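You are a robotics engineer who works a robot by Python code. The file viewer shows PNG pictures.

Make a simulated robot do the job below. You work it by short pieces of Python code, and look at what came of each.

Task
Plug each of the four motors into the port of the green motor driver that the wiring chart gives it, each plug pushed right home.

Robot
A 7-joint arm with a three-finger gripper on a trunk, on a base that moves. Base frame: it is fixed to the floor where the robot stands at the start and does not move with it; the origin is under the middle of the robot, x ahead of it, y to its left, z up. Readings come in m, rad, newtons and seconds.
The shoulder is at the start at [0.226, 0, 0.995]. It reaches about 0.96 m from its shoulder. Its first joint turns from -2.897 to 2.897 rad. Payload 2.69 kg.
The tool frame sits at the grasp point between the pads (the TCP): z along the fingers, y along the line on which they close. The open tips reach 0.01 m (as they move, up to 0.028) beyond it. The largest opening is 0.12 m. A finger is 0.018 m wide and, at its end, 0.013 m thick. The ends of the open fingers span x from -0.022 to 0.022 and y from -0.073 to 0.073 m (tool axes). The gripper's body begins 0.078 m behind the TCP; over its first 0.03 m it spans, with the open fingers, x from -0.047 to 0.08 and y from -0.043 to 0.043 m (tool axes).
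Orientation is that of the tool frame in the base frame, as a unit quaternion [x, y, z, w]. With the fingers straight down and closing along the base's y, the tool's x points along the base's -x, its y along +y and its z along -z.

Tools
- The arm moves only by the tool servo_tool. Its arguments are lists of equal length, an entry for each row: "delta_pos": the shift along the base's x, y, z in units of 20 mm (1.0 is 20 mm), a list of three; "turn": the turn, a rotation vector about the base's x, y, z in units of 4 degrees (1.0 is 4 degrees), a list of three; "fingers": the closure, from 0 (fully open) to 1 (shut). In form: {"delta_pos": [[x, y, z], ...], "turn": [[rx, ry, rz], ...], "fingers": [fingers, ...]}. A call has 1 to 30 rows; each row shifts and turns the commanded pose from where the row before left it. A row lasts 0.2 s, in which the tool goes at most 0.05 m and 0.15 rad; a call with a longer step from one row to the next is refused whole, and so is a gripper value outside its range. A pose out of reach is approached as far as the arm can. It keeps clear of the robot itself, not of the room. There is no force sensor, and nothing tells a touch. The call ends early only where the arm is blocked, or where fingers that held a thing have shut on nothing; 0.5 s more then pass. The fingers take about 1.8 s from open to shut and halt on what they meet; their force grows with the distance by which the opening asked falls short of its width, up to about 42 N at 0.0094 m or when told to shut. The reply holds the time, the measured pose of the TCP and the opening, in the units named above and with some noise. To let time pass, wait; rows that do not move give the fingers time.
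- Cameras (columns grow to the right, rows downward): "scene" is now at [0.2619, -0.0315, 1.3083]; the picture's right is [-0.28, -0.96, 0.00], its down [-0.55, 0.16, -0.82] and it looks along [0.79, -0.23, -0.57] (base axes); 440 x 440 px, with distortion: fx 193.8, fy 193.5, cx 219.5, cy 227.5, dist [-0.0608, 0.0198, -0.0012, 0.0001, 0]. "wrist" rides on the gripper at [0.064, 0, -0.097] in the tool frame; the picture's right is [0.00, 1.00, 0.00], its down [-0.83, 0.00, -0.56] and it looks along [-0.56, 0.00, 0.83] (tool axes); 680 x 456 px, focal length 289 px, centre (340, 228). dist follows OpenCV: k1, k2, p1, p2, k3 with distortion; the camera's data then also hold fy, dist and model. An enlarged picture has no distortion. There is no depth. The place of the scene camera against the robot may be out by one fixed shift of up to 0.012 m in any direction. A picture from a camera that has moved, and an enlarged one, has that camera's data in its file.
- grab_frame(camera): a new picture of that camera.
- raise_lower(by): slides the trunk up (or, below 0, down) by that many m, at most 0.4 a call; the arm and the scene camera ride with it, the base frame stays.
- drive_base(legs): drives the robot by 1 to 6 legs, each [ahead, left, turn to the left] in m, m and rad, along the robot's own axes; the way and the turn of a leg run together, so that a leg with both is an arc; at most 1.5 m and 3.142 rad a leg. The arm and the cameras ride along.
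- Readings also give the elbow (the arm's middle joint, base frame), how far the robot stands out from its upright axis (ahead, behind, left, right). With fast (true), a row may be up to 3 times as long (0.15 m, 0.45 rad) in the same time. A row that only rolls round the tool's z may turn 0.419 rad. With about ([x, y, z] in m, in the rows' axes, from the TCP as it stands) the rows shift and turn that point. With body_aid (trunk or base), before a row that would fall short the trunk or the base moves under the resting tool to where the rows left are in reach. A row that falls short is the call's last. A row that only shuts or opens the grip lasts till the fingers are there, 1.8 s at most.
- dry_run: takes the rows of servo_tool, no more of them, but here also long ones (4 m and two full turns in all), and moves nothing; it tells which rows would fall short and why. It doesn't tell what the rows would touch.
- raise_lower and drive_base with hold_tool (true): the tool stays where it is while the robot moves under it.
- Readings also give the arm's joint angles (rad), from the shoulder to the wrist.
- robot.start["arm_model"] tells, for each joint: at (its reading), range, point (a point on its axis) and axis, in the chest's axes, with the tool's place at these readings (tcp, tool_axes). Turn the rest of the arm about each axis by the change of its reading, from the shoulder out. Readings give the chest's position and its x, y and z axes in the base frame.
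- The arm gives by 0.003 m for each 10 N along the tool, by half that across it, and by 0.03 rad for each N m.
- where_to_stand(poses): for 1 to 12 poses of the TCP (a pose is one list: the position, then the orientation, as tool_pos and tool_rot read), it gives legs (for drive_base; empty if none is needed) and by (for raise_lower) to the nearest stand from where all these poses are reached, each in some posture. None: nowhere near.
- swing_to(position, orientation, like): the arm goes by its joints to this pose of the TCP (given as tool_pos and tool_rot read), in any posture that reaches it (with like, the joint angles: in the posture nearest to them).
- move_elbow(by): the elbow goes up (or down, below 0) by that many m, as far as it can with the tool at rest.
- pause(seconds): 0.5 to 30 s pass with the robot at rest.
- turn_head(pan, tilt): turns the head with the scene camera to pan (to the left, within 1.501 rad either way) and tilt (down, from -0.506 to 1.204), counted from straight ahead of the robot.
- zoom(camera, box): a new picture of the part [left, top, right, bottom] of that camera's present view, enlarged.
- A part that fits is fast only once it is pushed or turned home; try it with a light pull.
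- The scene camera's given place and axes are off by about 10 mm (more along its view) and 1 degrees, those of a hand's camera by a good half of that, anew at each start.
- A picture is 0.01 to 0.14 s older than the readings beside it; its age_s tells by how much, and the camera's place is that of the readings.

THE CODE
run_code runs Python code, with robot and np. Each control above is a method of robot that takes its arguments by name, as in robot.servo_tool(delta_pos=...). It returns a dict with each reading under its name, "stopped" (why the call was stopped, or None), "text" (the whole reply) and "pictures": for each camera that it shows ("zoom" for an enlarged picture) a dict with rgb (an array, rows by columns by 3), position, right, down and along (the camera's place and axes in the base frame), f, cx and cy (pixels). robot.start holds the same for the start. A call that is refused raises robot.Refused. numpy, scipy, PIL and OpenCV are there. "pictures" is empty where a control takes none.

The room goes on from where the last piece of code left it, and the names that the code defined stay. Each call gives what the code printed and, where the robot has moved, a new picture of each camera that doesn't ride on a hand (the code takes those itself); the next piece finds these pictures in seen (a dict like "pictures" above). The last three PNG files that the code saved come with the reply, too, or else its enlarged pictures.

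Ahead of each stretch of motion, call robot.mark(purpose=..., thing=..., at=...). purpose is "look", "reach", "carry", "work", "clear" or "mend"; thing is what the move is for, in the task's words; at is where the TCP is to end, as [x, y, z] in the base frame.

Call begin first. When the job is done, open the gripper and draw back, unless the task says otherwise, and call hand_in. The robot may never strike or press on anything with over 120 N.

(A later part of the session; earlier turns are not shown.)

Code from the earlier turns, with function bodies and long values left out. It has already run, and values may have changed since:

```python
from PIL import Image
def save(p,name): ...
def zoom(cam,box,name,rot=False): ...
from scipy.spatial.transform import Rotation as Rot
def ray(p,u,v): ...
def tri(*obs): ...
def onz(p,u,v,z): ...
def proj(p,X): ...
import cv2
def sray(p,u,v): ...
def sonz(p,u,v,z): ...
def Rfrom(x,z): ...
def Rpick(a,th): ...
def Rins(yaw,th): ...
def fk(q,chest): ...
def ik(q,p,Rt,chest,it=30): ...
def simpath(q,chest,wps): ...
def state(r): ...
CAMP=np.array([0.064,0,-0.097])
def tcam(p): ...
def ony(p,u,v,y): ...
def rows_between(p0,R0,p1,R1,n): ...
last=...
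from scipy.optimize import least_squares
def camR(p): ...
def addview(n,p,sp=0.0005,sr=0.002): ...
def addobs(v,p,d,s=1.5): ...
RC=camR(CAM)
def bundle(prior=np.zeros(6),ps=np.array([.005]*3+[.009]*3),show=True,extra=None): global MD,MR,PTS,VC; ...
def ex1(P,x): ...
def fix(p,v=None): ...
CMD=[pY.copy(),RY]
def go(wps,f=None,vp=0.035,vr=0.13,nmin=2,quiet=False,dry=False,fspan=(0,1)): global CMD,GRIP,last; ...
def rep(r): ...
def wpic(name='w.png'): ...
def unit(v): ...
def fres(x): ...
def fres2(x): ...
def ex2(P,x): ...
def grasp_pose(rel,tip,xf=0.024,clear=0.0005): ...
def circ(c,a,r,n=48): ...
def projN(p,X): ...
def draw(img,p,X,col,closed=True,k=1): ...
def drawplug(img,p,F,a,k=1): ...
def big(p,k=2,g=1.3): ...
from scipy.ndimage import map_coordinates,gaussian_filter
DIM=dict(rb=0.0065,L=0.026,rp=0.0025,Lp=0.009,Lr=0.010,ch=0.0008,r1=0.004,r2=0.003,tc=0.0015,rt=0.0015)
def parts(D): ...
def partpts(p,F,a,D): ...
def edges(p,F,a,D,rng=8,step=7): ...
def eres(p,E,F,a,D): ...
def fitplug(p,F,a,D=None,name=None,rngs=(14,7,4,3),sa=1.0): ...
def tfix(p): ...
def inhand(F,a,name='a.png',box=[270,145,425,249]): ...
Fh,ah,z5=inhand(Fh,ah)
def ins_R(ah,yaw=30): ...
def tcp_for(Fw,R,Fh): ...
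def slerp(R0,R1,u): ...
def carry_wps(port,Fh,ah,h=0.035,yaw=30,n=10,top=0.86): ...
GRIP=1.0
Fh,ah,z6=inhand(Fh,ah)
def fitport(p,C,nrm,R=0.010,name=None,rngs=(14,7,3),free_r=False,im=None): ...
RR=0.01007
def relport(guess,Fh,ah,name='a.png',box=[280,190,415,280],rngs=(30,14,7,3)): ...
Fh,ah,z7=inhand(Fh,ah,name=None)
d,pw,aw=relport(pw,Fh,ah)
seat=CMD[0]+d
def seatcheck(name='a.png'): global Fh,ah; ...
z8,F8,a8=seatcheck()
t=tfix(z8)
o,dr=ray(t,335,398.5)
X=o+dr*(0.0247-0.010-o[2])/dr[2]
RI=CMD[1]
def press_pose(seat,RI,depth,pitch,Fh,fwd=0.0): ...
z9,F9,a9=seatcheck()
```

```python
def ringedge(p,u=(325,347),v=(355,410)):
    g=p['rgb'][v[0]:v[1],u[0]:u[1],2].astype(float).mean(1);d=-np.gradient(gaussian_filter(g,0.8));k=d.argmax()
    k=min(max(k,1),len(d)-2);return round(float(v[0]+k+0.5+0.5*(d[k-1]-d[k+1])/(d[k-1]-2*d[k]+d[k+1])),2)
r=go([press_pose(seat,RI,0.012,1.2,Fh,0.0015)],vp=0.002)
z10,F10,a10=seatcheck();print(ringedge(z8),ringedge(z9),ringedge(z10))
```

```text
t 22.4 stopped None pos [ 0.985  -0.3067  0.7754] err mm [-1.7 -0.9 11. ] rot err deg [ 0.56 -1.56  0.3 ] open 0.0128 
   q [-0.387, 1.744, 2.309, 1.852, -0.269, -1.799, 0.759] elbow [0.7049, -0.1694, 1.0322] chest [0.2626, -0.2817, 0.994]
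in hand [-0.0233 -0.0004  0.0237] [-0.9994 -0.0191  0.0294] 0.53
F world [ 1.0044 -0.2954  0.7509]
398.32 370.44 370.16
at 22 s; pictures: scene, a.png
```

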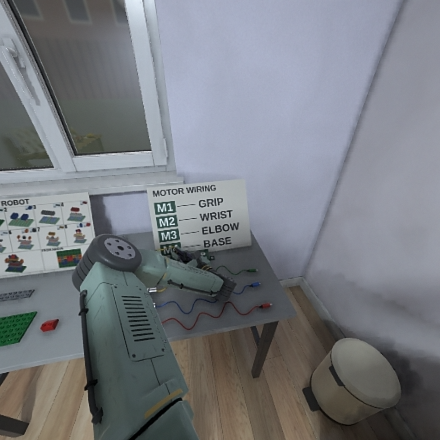

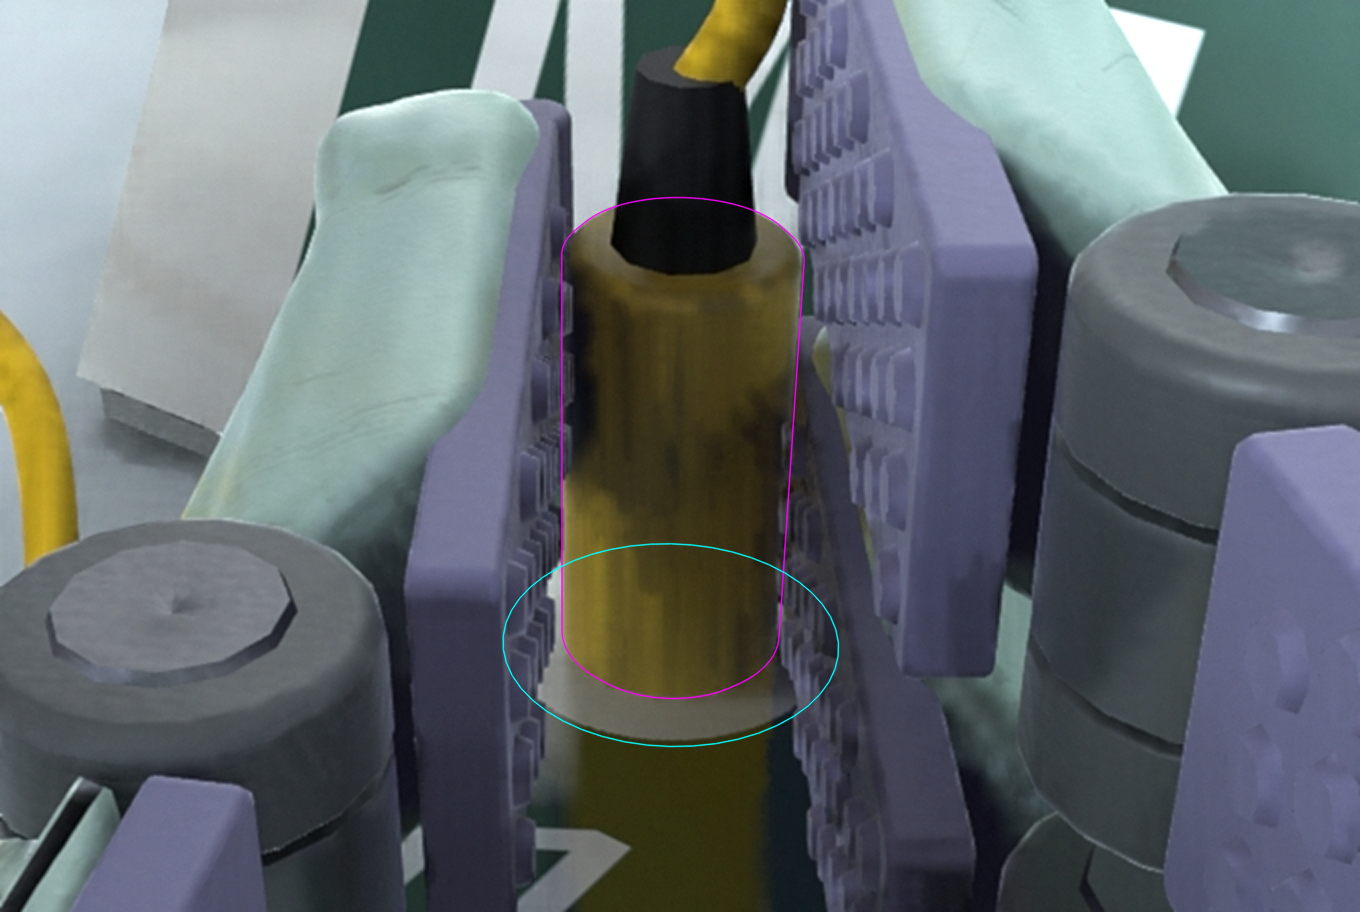

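```python
r=go([press_pose(seat,RI,-0.0035,0,Fh,0)],vp=0.005)
z11,F11,a11=seatcheck();print(ringedge(z11))
```

```text
t 23.6 stopped None pos [ 0.9855 -0.3064  0.776 ] err mm [ 0.7 -0.3 -3.4] rot err deg [-0.45  0.63 -0.14] open 0.0132 
   q [-0.4, 1.758, 2.299, 1.871, -0.283, -1.785, 0.768] elbow [0.703, -0.1716, 1.0388] chest [0.2642, -0.2807, 0.9923]
in hand [-0.0234 -0.0003  0.0238] [-0.9995 -0.017   0.0272] 0.49
F world [ 1.0046 -0.2954  0.751 ]
372.5
at 24 s; pictures: scene, a.png
```

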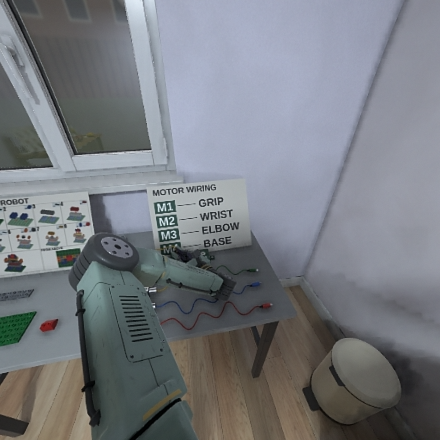

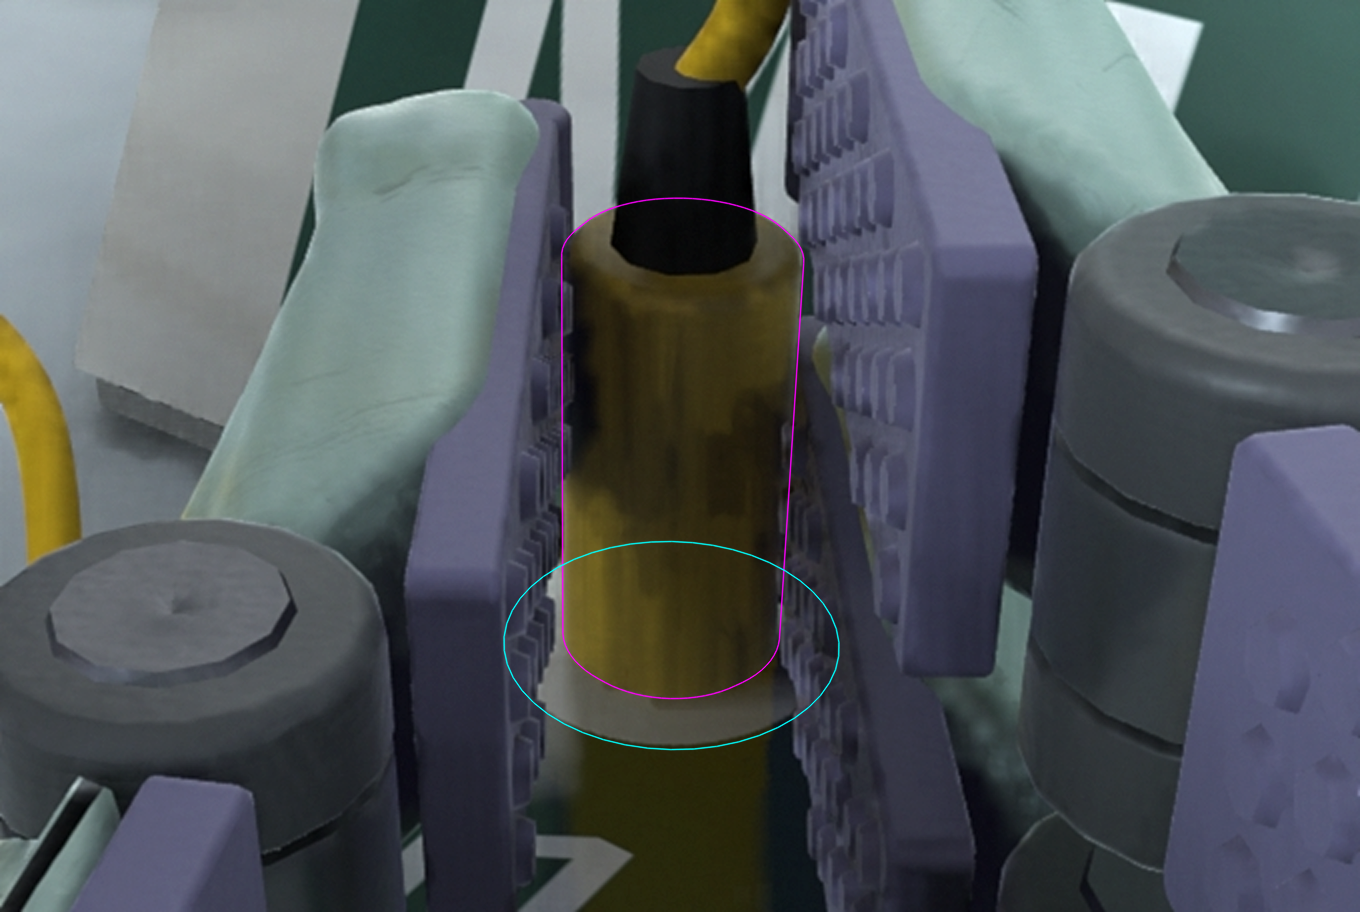

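```python
def release(seat,RI,Fh,neutral=-0.001,back=0.035,up=0.02,f=0.8):
    global CMD,GRIP,last
    p0,_=press_pose(seat,RI,neutral,0,Fh,0);zt_=RI.apply([0,0,1])
    P=[p0,p0,p0,p0+[0,0,0.001],p0-zt_*0.008+[0,0,0.003],p0-zt_*0.022+[0,0,0.009],p0-zt_*back+[0,0,up]];F=[1,f,f,f,f,f,f]
    D=(np.diff(np.array([CMD[0]]+P),axis=0)/0.02).tolist();T=[(np.degrees((RI*CMD[1].inv()).as_rotvec())/4).tolist()]+[[0,0,0]]*(len(P)-1)
    r=robot.servo_tool(delta_pos=D,turn=T,fingers=F);last=r;GRIP=f;CMD=[P[-1],RI];rep(r);return r
robot.mark(purpose='clear',thing='plug of the GRIP motor',at=(seat-RI.apply([0,0,0.035])+[0,0,0.02]).tolist())
r=release(seat,RI,Fh)
w12=wpic();c=proj(fix(w12),[1.005,-0.2955,0.762]);z12=zoom('wrist',[int(c[0]-75),int(c[1]-50),int(c[0]+75),int(c[1]+50)],'a.png')
```

```text
t 25.7 stopped None pos [ 0.9554 -0.3239  0.7992] err mm [ 0.9 -0.4  0.3] rot err deg [-0.1  -0.03  0.04] open 0.0235 
   q [-0.389, 1.794, 2.265, 1.972, -0.318, -1.881, 0.764] elbow [0.7027, -0.1747, 1.0515] chest [0.2644, -0.2815, 0.9939]
a.png (456, 680, 3) {'position': array([ 0.8751, -0.3679,  0.8685]), 'right': array([ 0.499 , -0.8664,  0.0158]), 'down': array([-0.5163, -0.3119, -0.7976]), 'along': array([ 0.6959,  0.39  , -0.603 ]), 'f': 1310.4, 'cx': 312.8, 'cy': 309.6, 'age_s': 0.083}
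at 26 s; pictures: scene, w.png, a.png
```

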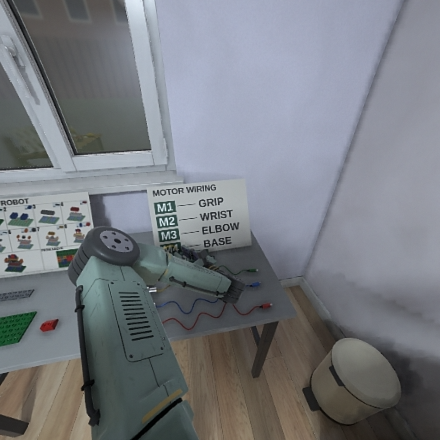

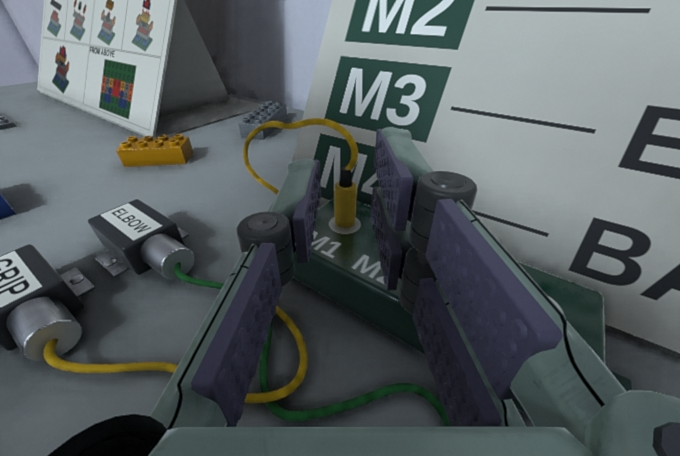

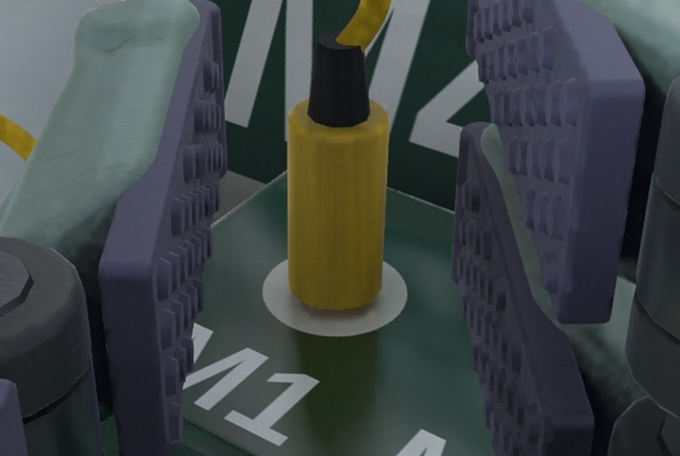

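```python
def gapcheck(p,guess,name='a.png'):
    f=fix(p);C,e,n=fitport(f,guess,[0,0,1],R=RR,rngs=(14,7,3));D=dict(DIM,Lp=0.001,tc=0.0005);x=np.zeros(3)
    for rng in (8,5,3):
        E=edges(f,C+[0,0,x[0]],unit([x[1],x[2],-1]),D,rng)
        s_=least_squares(lambda x:np.r_[eres(f,E,C+[0,0,x[0]],unit([x[1],x[2],-1]),D),x[1:]/0.02],x,x_scale=[1e-3,.02,.02],loss='soft_l1',f_scale=.7);x=s_.x
    im=big(p,g=1.2);draw(im,f,circ(C,[0,0,1],RR),(0,255,255),k=2)
    cv2.polylines(im,[np.round((cv2.convexHull(partpts(f,C,np.array([0,0,-1.]),D)[0].astype(np.float32))[:,0]*2-.5)*16).astype(np.int32)],True,(255,0,255),1,cv2.LINE_AA,4)
    Image.fromarray(im).save(name);print('ring',C,e,n,'gap mm %.2f'%(x[0]*1e3),'lean',x[1:]);return C
C1=gapcheck(z12,np.array([1.005,-0.2955,0.7505]))
zq=zoom('scene',[225,250,298,323],'b.png')
```

```text
ring [ 1.0068 -0.2939  0.7503] 0.19 69 gap mm -0.71 lean [-0.0499 -0.0342]
b.png (440, 440, 3) {'position': array([ 0.3998, -0.3136,  1.3078]), 'right': array([-0.2893, -0.9572,  0.    ]), 'down': array([-0.546 ,  0.165 , -0.8214]), 'along': array([ 0.7863, -0.2376, -0.5704]), 'f': 1129.8, 'cx': -30.6, 'cy': -131.6, 'age_s': 0.08}
at 26 s; pictures: a.png, b.png
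```

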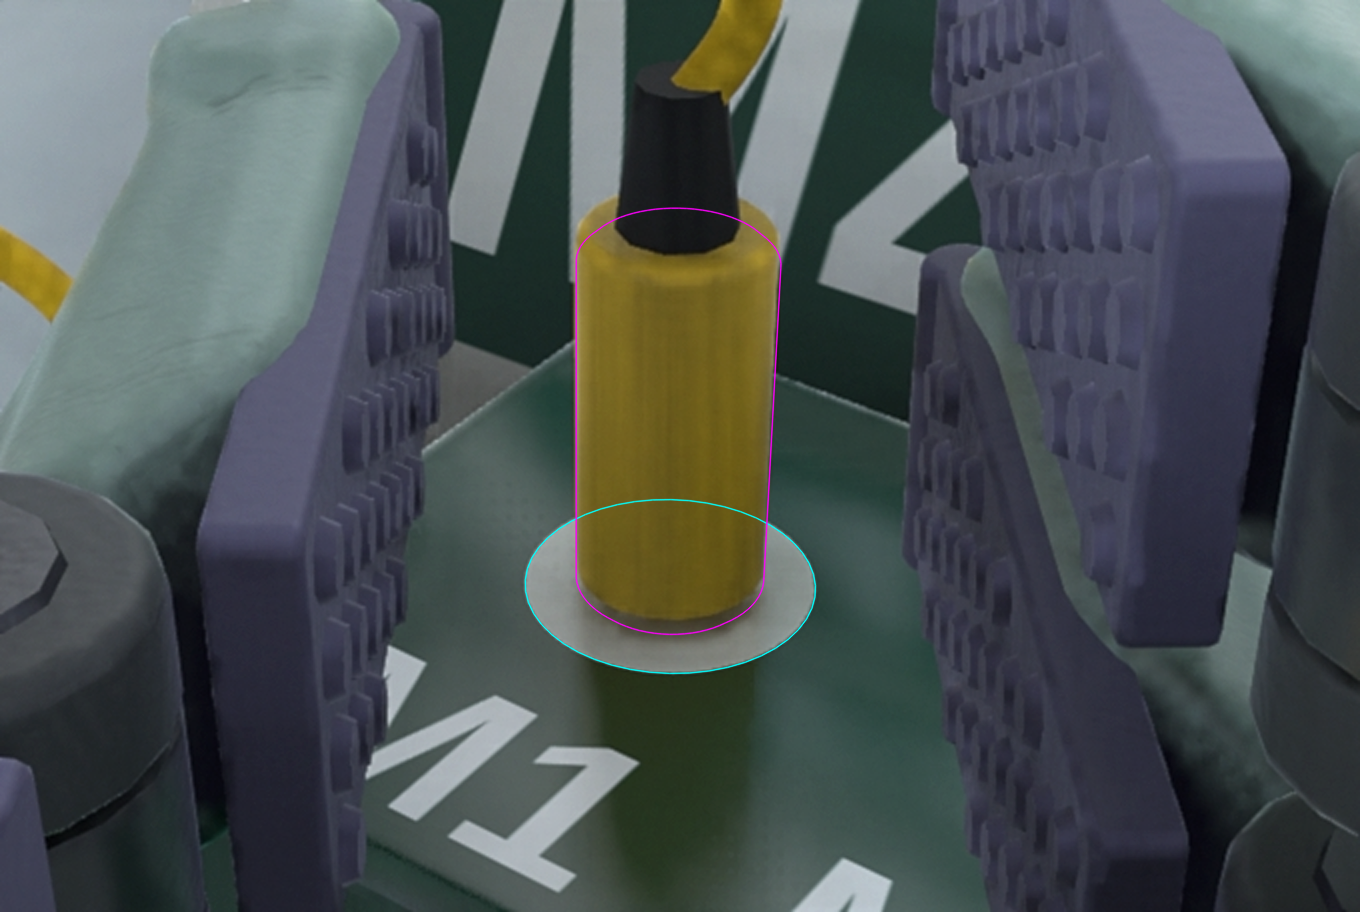

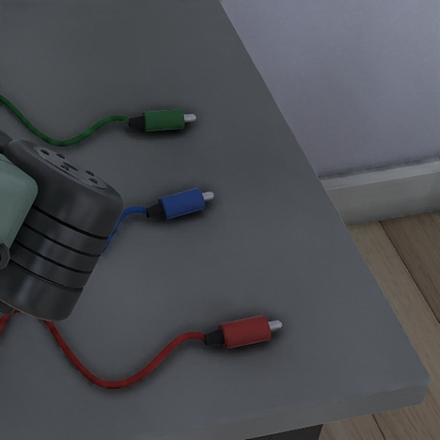

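```python
z13=zoom('wrist',[290,166,404,242],'b.png')
im=Image.fromarray(z13['rgb']).crop((220,290,440,430)).resize((1320,840),Image.BICUBIC);im=Image.fromarray(np.clip(np.array(im)*1.7,0,255).astype(np.uint8));im.save('b.png')
f=fix(z13);C,e,n=fitport(f,C1,[0,0,1],R=RR,rngs=(7,3));print(C,e,n)
D=dict(DIM,Lp=0.001,tc=0.0005);F,a,e,E=fitplug(f,C+[0,0,0.0013],np.array([0,0,-1.]),D=D,name='a.png',rngs=(5,3,3),sa=0.02);print(F-C,a,e)
```

```text
b.png (456, 680, 3) {'position': array([ 0.8751, -0.3679,  0.8685]), 'right': array([ 0.499 , -0.8664,  0.0158]), 'down': array([-0.5163, -0.3119, -0.7976]), 'along': array([ 0.6959,  0.39  , -0.603 ]), 'f': 1724.2, 'cx': 298.2, 'cy': 371.2, 'age_s': 0.083}
[ 1.0069 -0.2938  0.7502] 0.2 69
[-0.0004 -0.0002  0.0012] [-0.0422 -0.0313 -0.9986] 0.31312165215257437
at 26 s; pictures: b.png, a.png
```

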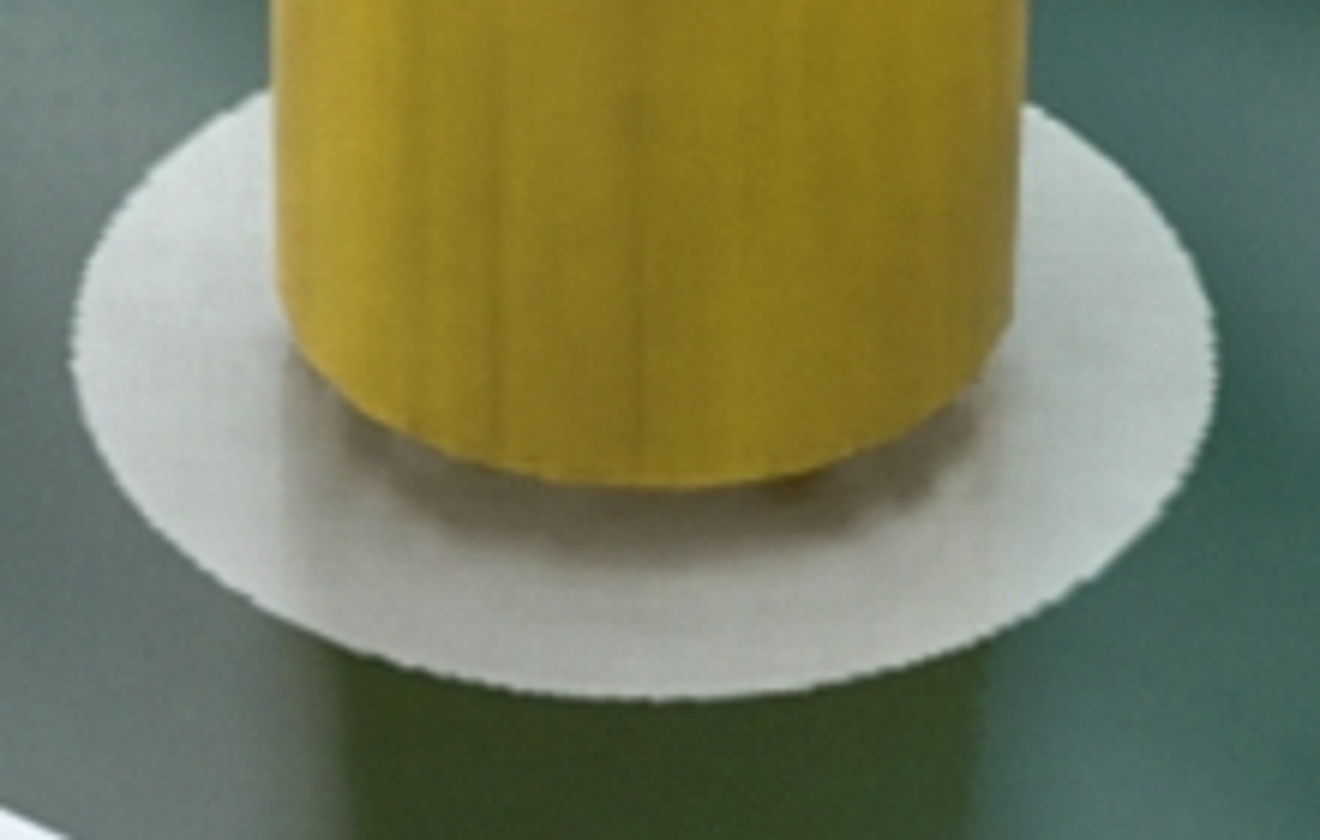

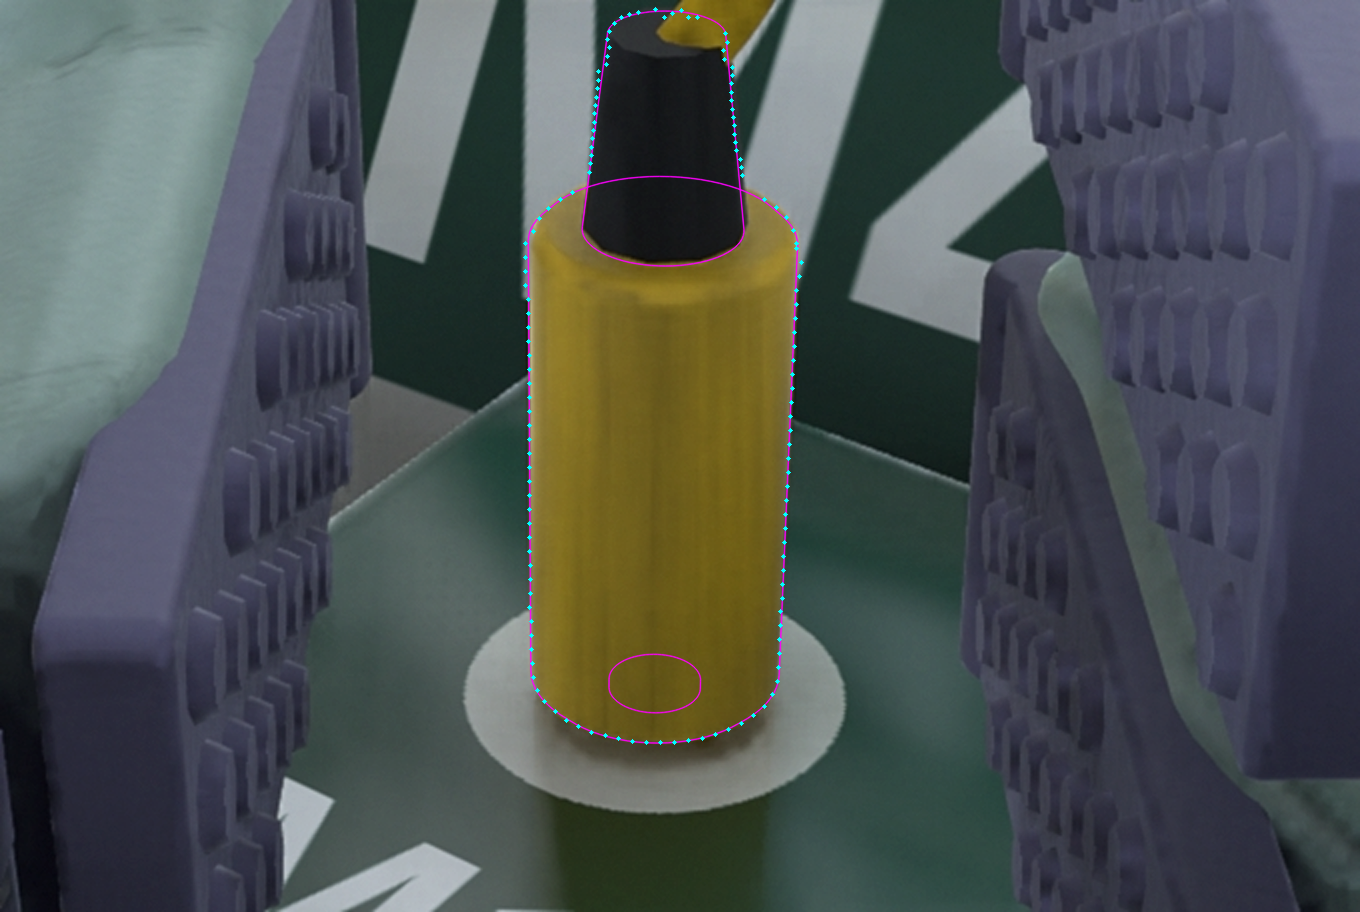

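```python
for n,p in dict(z7=z7,z8=z8,z9=z9,z10=z10,z11=z11,z12=z12).items():
    Rt=camR(p)@RC.T;tp=p['position']-Rt@CAMP;print(n,tp,tp+Rt@Fh,Rt@ah)
D=dict(DIM,Lp=0.001,tc=0.0005)
for n,p in dict(z5=z5,z6=z6,z7=z7,z8=z8,z9=z9,z11=z11).items(): print(n,fitplug(tfix(p),Fh,ah,D=D,rngs=(5,3,3),sa=0.02)[:3])
def avgzoom(cam,box,n=8):
    ps=[robot.zoom(camera=cam,box=box)['pictures']['zoom'] for i in range(n)];return dict(ps[0],rgb=np.mean([p['rgb'] for p in ps],0).round().astype(np.uint8),flt=np.mean([p['rgb'] for p in ps],0))
za=avgzoom('wrist',[317,208,374,246])
g=za['flt'];Image.fromarray(np.clip((g-60)*3.2,0,255).astype(np.uint8)).resize((1360,912),Image.BICUBIC).save('a.png')
ch_=gaussian_filter((g[...,0]-g[...,2])/(g.sum(2)+1),1);Image.fromarray(np.clip((ch_+0.03)*3000,0,255).astype(np.uint8)).resize((1360,912),Image.BICUBIC).save('b.png')
Image.fromarray(np.hstack([cv2.resize(np.clip(p['rgb'][290:400,260:410]*2.2,0,255).astype(np.uint8),None,fx=4,fy=4,interpolation=cv2.INTER_CUBIC) for p in (z10,z11)])).save('c.png')
```

```text
z7 [ 0.9858 -0.3064  0.7881] [ 1.0061 -0.2949  0.7631] [-0.0022 -0.0052 -1.    ]
z8 [ 0.9848 -0.3052  0.7794] [ 1.0054 -0.2936  0.7547] [ 0.0126 -0.0017 -0.9999]
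z9 [ 0.9854 -0.3068  0.7753] [ 1.0057 -0.2951  0.7505] [ 0.0025 -0.0017 -1.    ]
z10 [ 0.9856 -0.3069  0.7751] [ 1.0059 -0.2951  0.7503] [ 0.0059 -0.0017 -1.    ]
z11 [ 0.9858 -0.3056  0.7776] [ 1.0058 -0.2941  0.7524] [-0.0119 -0.0075 -0.9999]
z12 [ 0.9564 -0.3223  0.7991] [ 0.9766 -0.3107  0.7742] [-0.0028 -0.0032 -1.    ]
z5 (array([-0.0242, -0.0003,  0.0253]), array([-0.9996, -0.0155,  0.022 ]), np.float64(0.4575076876467392))
z6 (array([-0.0238, -0.0003,  0.0247]), array([-0.9992, -0.0146,  0.0367]), np.float64(0.29710481385842513))
z7 (array([-0.0237, -0.0003,  0.0247]), array([-0.9991, -0.0145,  0.0402]), np.float64(0.493281859262396))
z8 (array([-0.0236, -0.0004,  0.024 ]), array([-0.9994, -0.0226,  0.0248]), np.float64(0.4116686889356966))
z9 (array([-0.0235, -0.0004,  0.0239]), array([-0.9995, -0.0194,  0.0242]), np.float64(0.4197634797212686))
z11 (array([-0.0236, -0.0004,  0.024 ]), array([-0.9997, -0.0201,  0.0152]), np.float64(0.36791791842216526))
at 26 s; pictures: a.png, b.png, c.png
```

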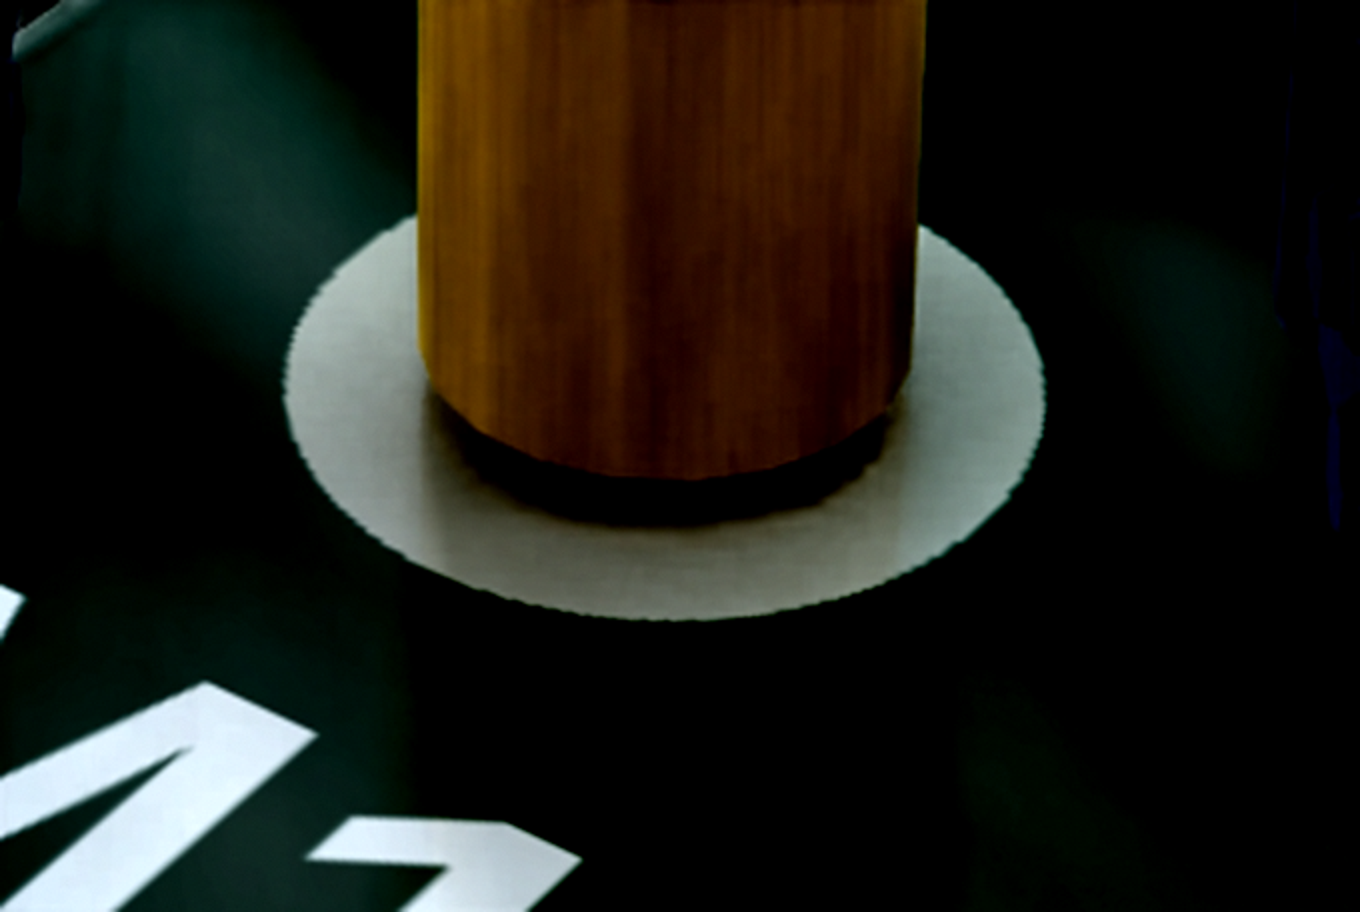

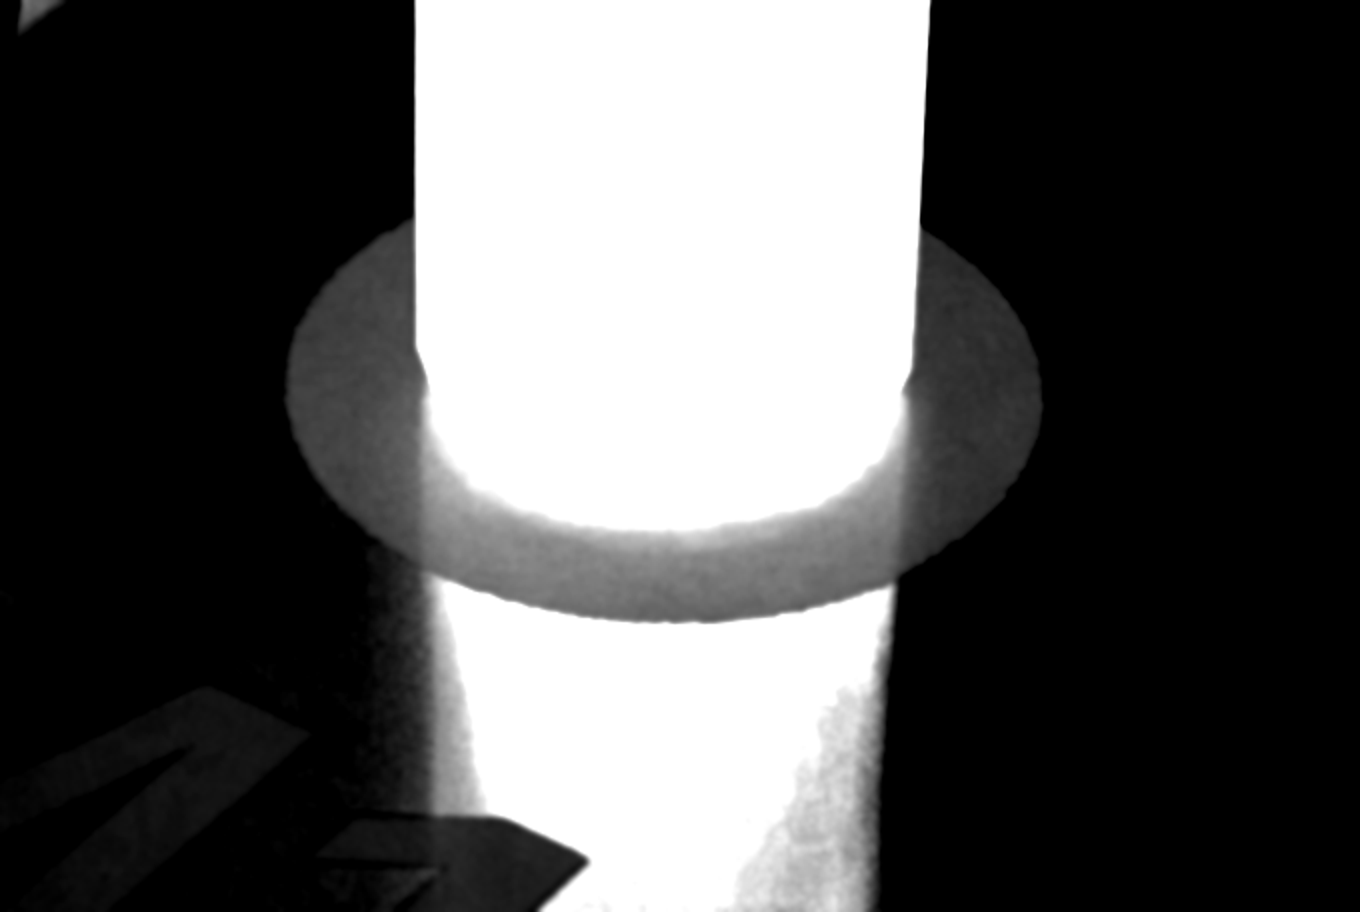

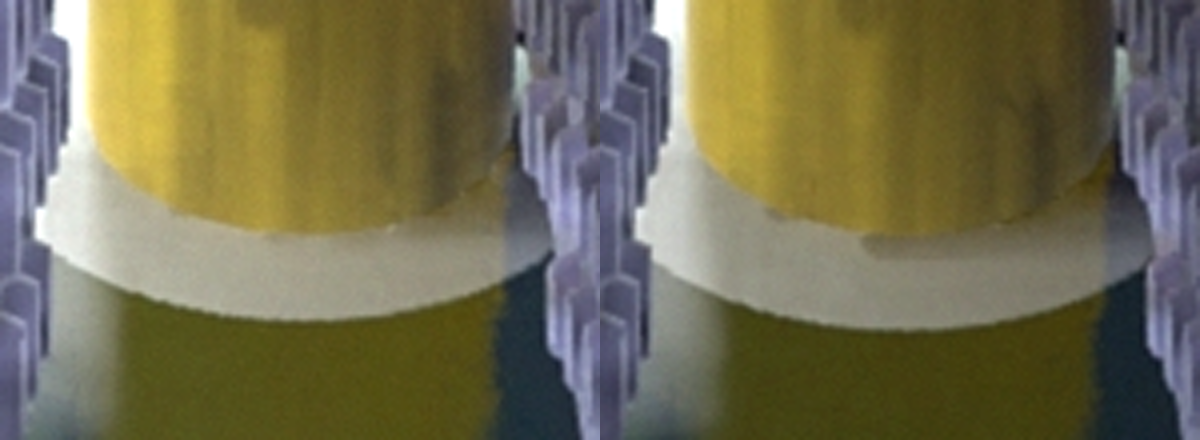

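```python
def gap2(guess,name='a.png',show=True):
    w=robot.grab_frame(camera='wrist')['pictures']['wrist'];c=proj(fix(w),guess+[0,0,0.004]);b=[int(c[0]-36),int(c[1]-24),int(c[0]+36),int(c[1]+24)]
    p=robot.zoom(camera='wrist',box=b)['pictures']['zoom'];f=fix(p)
    C,e,n=fitport(f,guess,[0,0,1],R=RR,rngs=(30,14,7,3));h=unit([*(C-f['position'])[:2],0])
    gs=np.arange(-0.002,0.005,0.00005);X=np.array([C-h*0.0059+[0,0,g] for g in gs]);q=projN(f,X)-.5
    rgb=gaussian_filter(p['rgb'].astype(float),(0.7,3,0));sat=(rgb.max(2)-rgb.min(2))/(rgb.max(2)+8)
    pr=map_coordinates(sat,[q[:,1],q[:,0]],order=1);g=gs[np.gradient(gaussian_filter(pr,1.5)).argmax()]
    im=big(p,g=1.5);draw(im,f,circ(C,[0,0,1],RR),(0,255,255),k=2);draw(im,f,circ(C,[0,0,1],0.0059),(255,0,255),k=2)
    if name: Image.fromarray(im).resize((680,456)).save(name)
    print('ring',C,e,n,'gap mm %.2f'%(g*1e3));return C,g
gap2(C1,'a.png')
last=robot.pause(seconds=1.0);rep(last)
C1,g=gap2(C1,'b.png')
```

```text
ring [ 1.0071 -0.2938  0.7501] 0.3 69 gap mm 1.25
t 26.7 stopped None pos [ 0.9552 -0.324   0.7993] err mm [ 0.7 -0.5  0.4] rot err deg [-0.06 -0.19  0.04] open 0.0235 
   q [-0.389, 1.794, 2.265, 1.97, -0.318, -1.883, 0.764] elbow [0.7041, -0.1719, 1.0517] chest [0.2644, -0.2815, 0.9939]
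ring [ 1.0068 -0.2939  0.7501] 0.3 69 gap mm 1.25
at 27 s; pictures: scene, a.png, b.png
```

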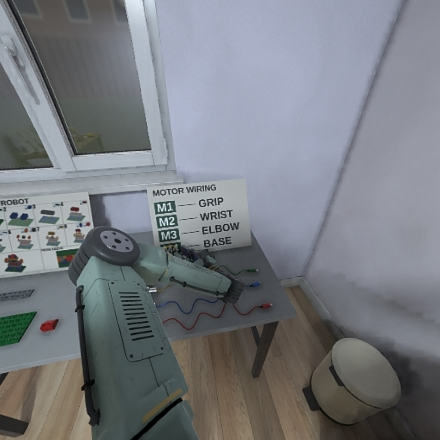

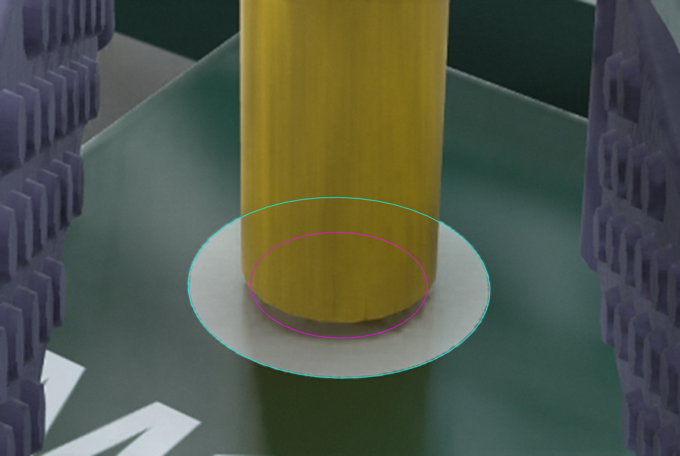

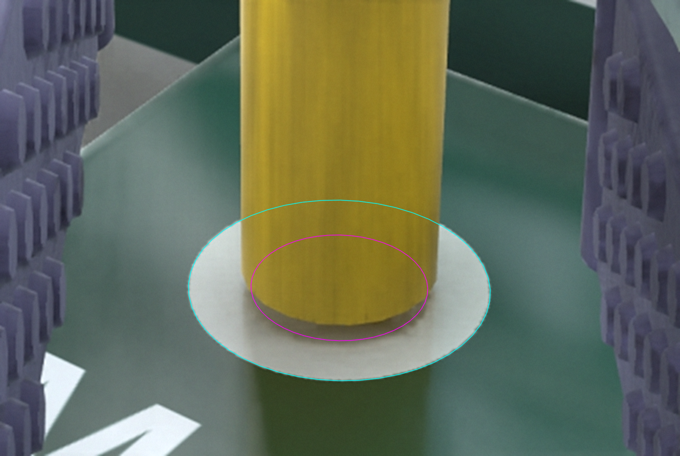

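```python
robot.mark(purpose='mend',thing='plug of the GRIP motor into port M1',at=[0.9856,-0.3064,0.7764])
zt_=RI.apply([0,0,1]);pg=seat+[0.0003,0,0.003]
r=go([(pg-zt_*0.02+[0,0,0.005],RI),(pg,RI)],vp=0.011)
z14=zoom('wrist',[262,148,432,262],'a.png')
```

```text
t 28.0 stopped None pos [ 0.9851 -0.3067  0.7792] err mm [ 0.  -0.6  0.3] rot err deg [-0.08 -0.11  0.02] open 0.0235 
   q [-0.398, 1.761, 2.302, 1.868, -0.276, -1.792, 0.766] elbow [0.7046, -0.1708, 1.0359] chest [0.2644, -0.2815, 0.9939]
a.png (456, 680, 3) {'position': array([ 0.9051, -0.3509,  0.8483]), 'right': array([ 0.499 , -0.8665,  0.0146]), 'down': array([-0.5134, -0.3091, -0.8005]), 'along': array([ 0.6981,  0.3919, -0.5991]), 'f': 1156.2, 'cx': 312.0, 'cy': 320.0, 'age_s': 0.074}
at 28 s; pictures: scene, a.png
```

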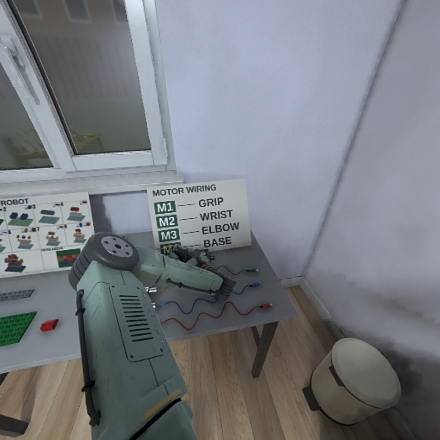

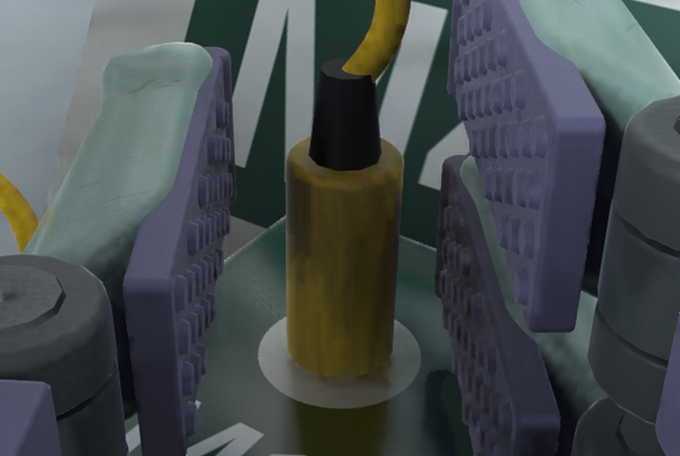

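```python
tp,R=state(last);t=tfix(z14)
C,e,n=fitport(t,R.inv().apply(C1-tp),R.inv().apply([0,0,1]),R=RR,rngs=(20,10,5,3));print(C,e,n)
print(fitplug(t,C+[0.00125,0,0],ah,D=D,rngs=(8,5,3),sa=0.01)[:3])
```

```text
[-0.029   0.0002  0.0244] 0.12 44
(array([-0.0272,  0.0002,  0.0233]), array([-0.9998, -0.0125,  0.0162]), np.float64(0.3861838085942395))
at 28 s; pictures: none, as the robot has not moved
```

```python
def rows(L):
    global CMD,GRIP,last
    D_=[];T=[];F=[];p0,R0=CMD
    for p,R,f in L:
        D_.append(((np.array(p)-p0)/0.02).tolist());T.append((np.degrees((R*R0.inv()).as_rotvec())/4).tolist());F.append(float(f));p0,R0=np.array(p),R
    r=robot.servo_tool(delta_pos=D_,turn=T,fingers=F);last=r;GRIP=F[-1];CMD=[p0,R0];rep(r);return r
pg=CMD[0]+[0,0,-0.003];seat=pg+[0,0,-0.00125]
L=[(pg,RI,0.8),(pg,RI,1.0),(pg,RI,1.0)]+[(*press_pose(seat,RI,d_,d_*100,Fh,d_*0.1),1.0) for d_ in (0.001,0.004,0.007,0.010,0.011,0.011)]
r=rows(L)
z15,F15,a15=seatcheck();print(ringedge(z15))
```

```text
t 30.5 stopped None pos [ 0.986  -0.3059  0.7745] err mm [-0.6 -0.1 10.4] rot err deg [ 0.55 -1.63  0.3 ] open 0.0127 
   q [-0.391, 1.74, 2.309, 1.848, -0.262, -1.799, 0.761] elbow [0.7073, -0.169, 1.0319] chest [0.2624, -0.2813, 0.9947]
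in hand [-0.0238 -0.0003  0.0226] [-0.9996 -0.017   0.0205] 0.6
F world [ 1.0046 -0.2951  0.7496]
378.24
at 31 s; pictures: scene, a.png
```

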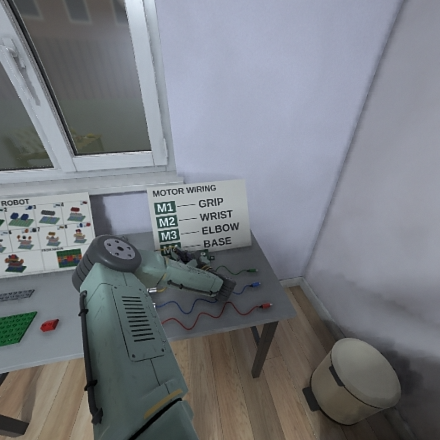

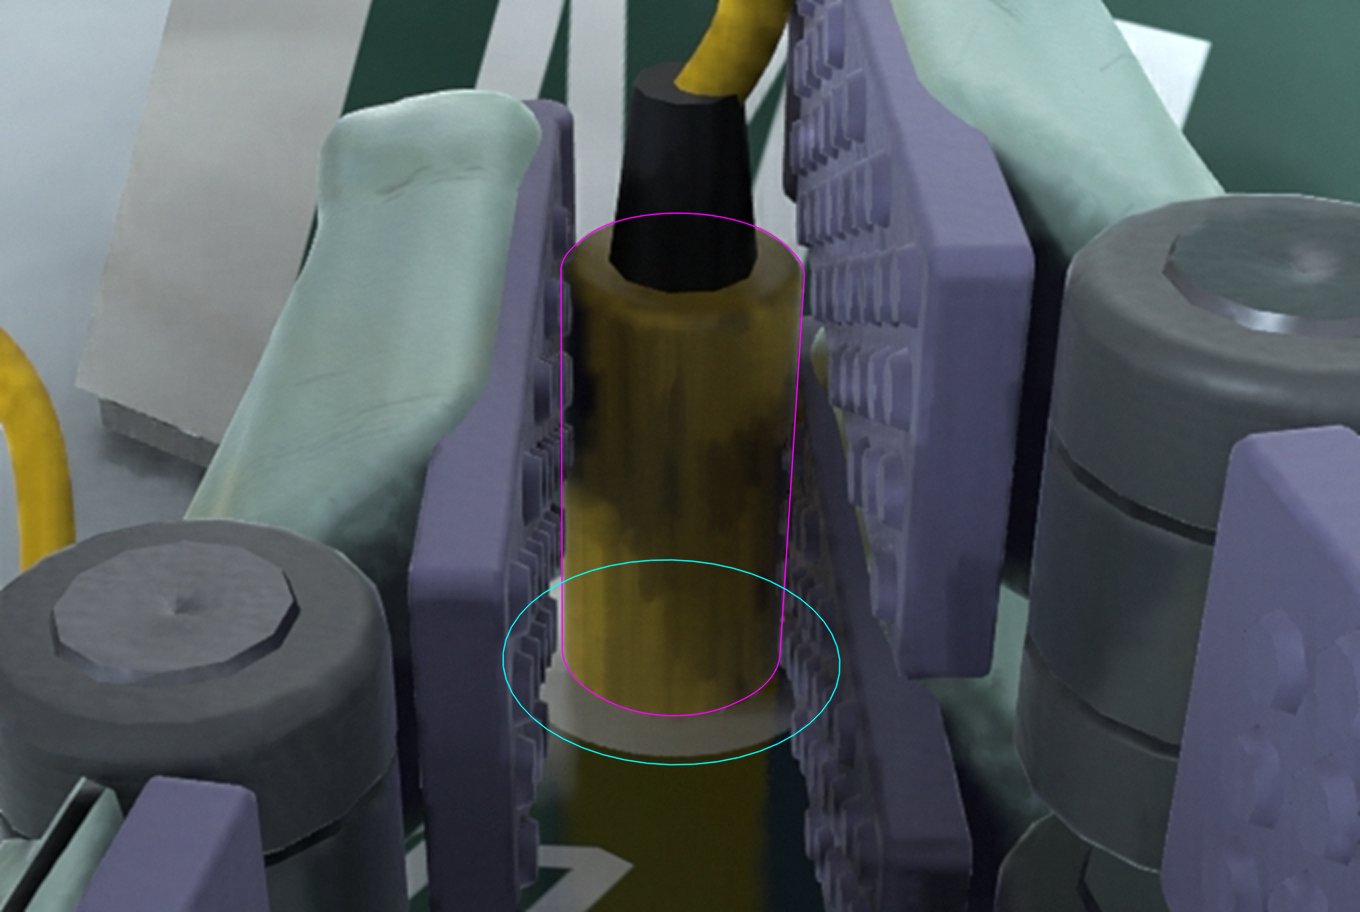

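```python
robot.mark(purpose='clear',thing='plug of the GRIP motor',at=(seat-RI.apply([0,0,0.035])+[0,0,0.02]).tolist())
r=rows([(*press_pose(seat,RI,d_,d_*100,Fh,d_*0.1),1.0) for d_ in (0.006,0.002,0.0007,0.0007)])
z16,F16,a16=seatcheck('c.png');print(ringedge(z16))
def release(back=0.035,up=0.02,f=0.8):
    p0,R=CMD;zt_=R.apply([0,0,1])
    return rows([(p,R,f) for p in [p0,p0+[0,0,0.001],p0-zt_*0.008+[0,0,0.003],p0-zt_*0.022+[0,0,0.009],p0-zt_*back+[0,0,up]]])
r=release()
C1,g=gap2(C1,'b.png')
```

```text
t 31.4 stopped None pos [ 0.9861 -0.3059  0.7747] err mm [0.9 0.2 0.7] rot err deg [ 0.   -0.33  0.02] open 0.0127 
   q [-0.394, 1.747, 2.306, 1.859, -0.265, -1.798, 0.764] elbow [0.7065, -0.1736, 1.0363] chest [0.2643, -0.2816, 0.9938]
in hand [-0.0237 -0.0003  0.0225] [-0.9993 -0.0166  0.0325] 0.49
F world [ 1.0044 -0.2953  0.7498]
378.77
t 33.3 stopped None pos [ 0.9543 -0.3245  0.798 ] err mm [-0.6 -1.   2. ] rot err deg [0.13 0.13 0.11] open 0.0245 
   q [-0.386, 1.791, 2.269, 1.969, -0.319, -1.883, 0.766] elbow [0.7069, -0.1748, 1.0498] chest [0.265, -0.2812, 0.994]
ring [ 1.0059 -0.2937  0.7492] 0.29 69 gap mm -0.35
at 33 s; pictures: scene, c.png, b.png
```

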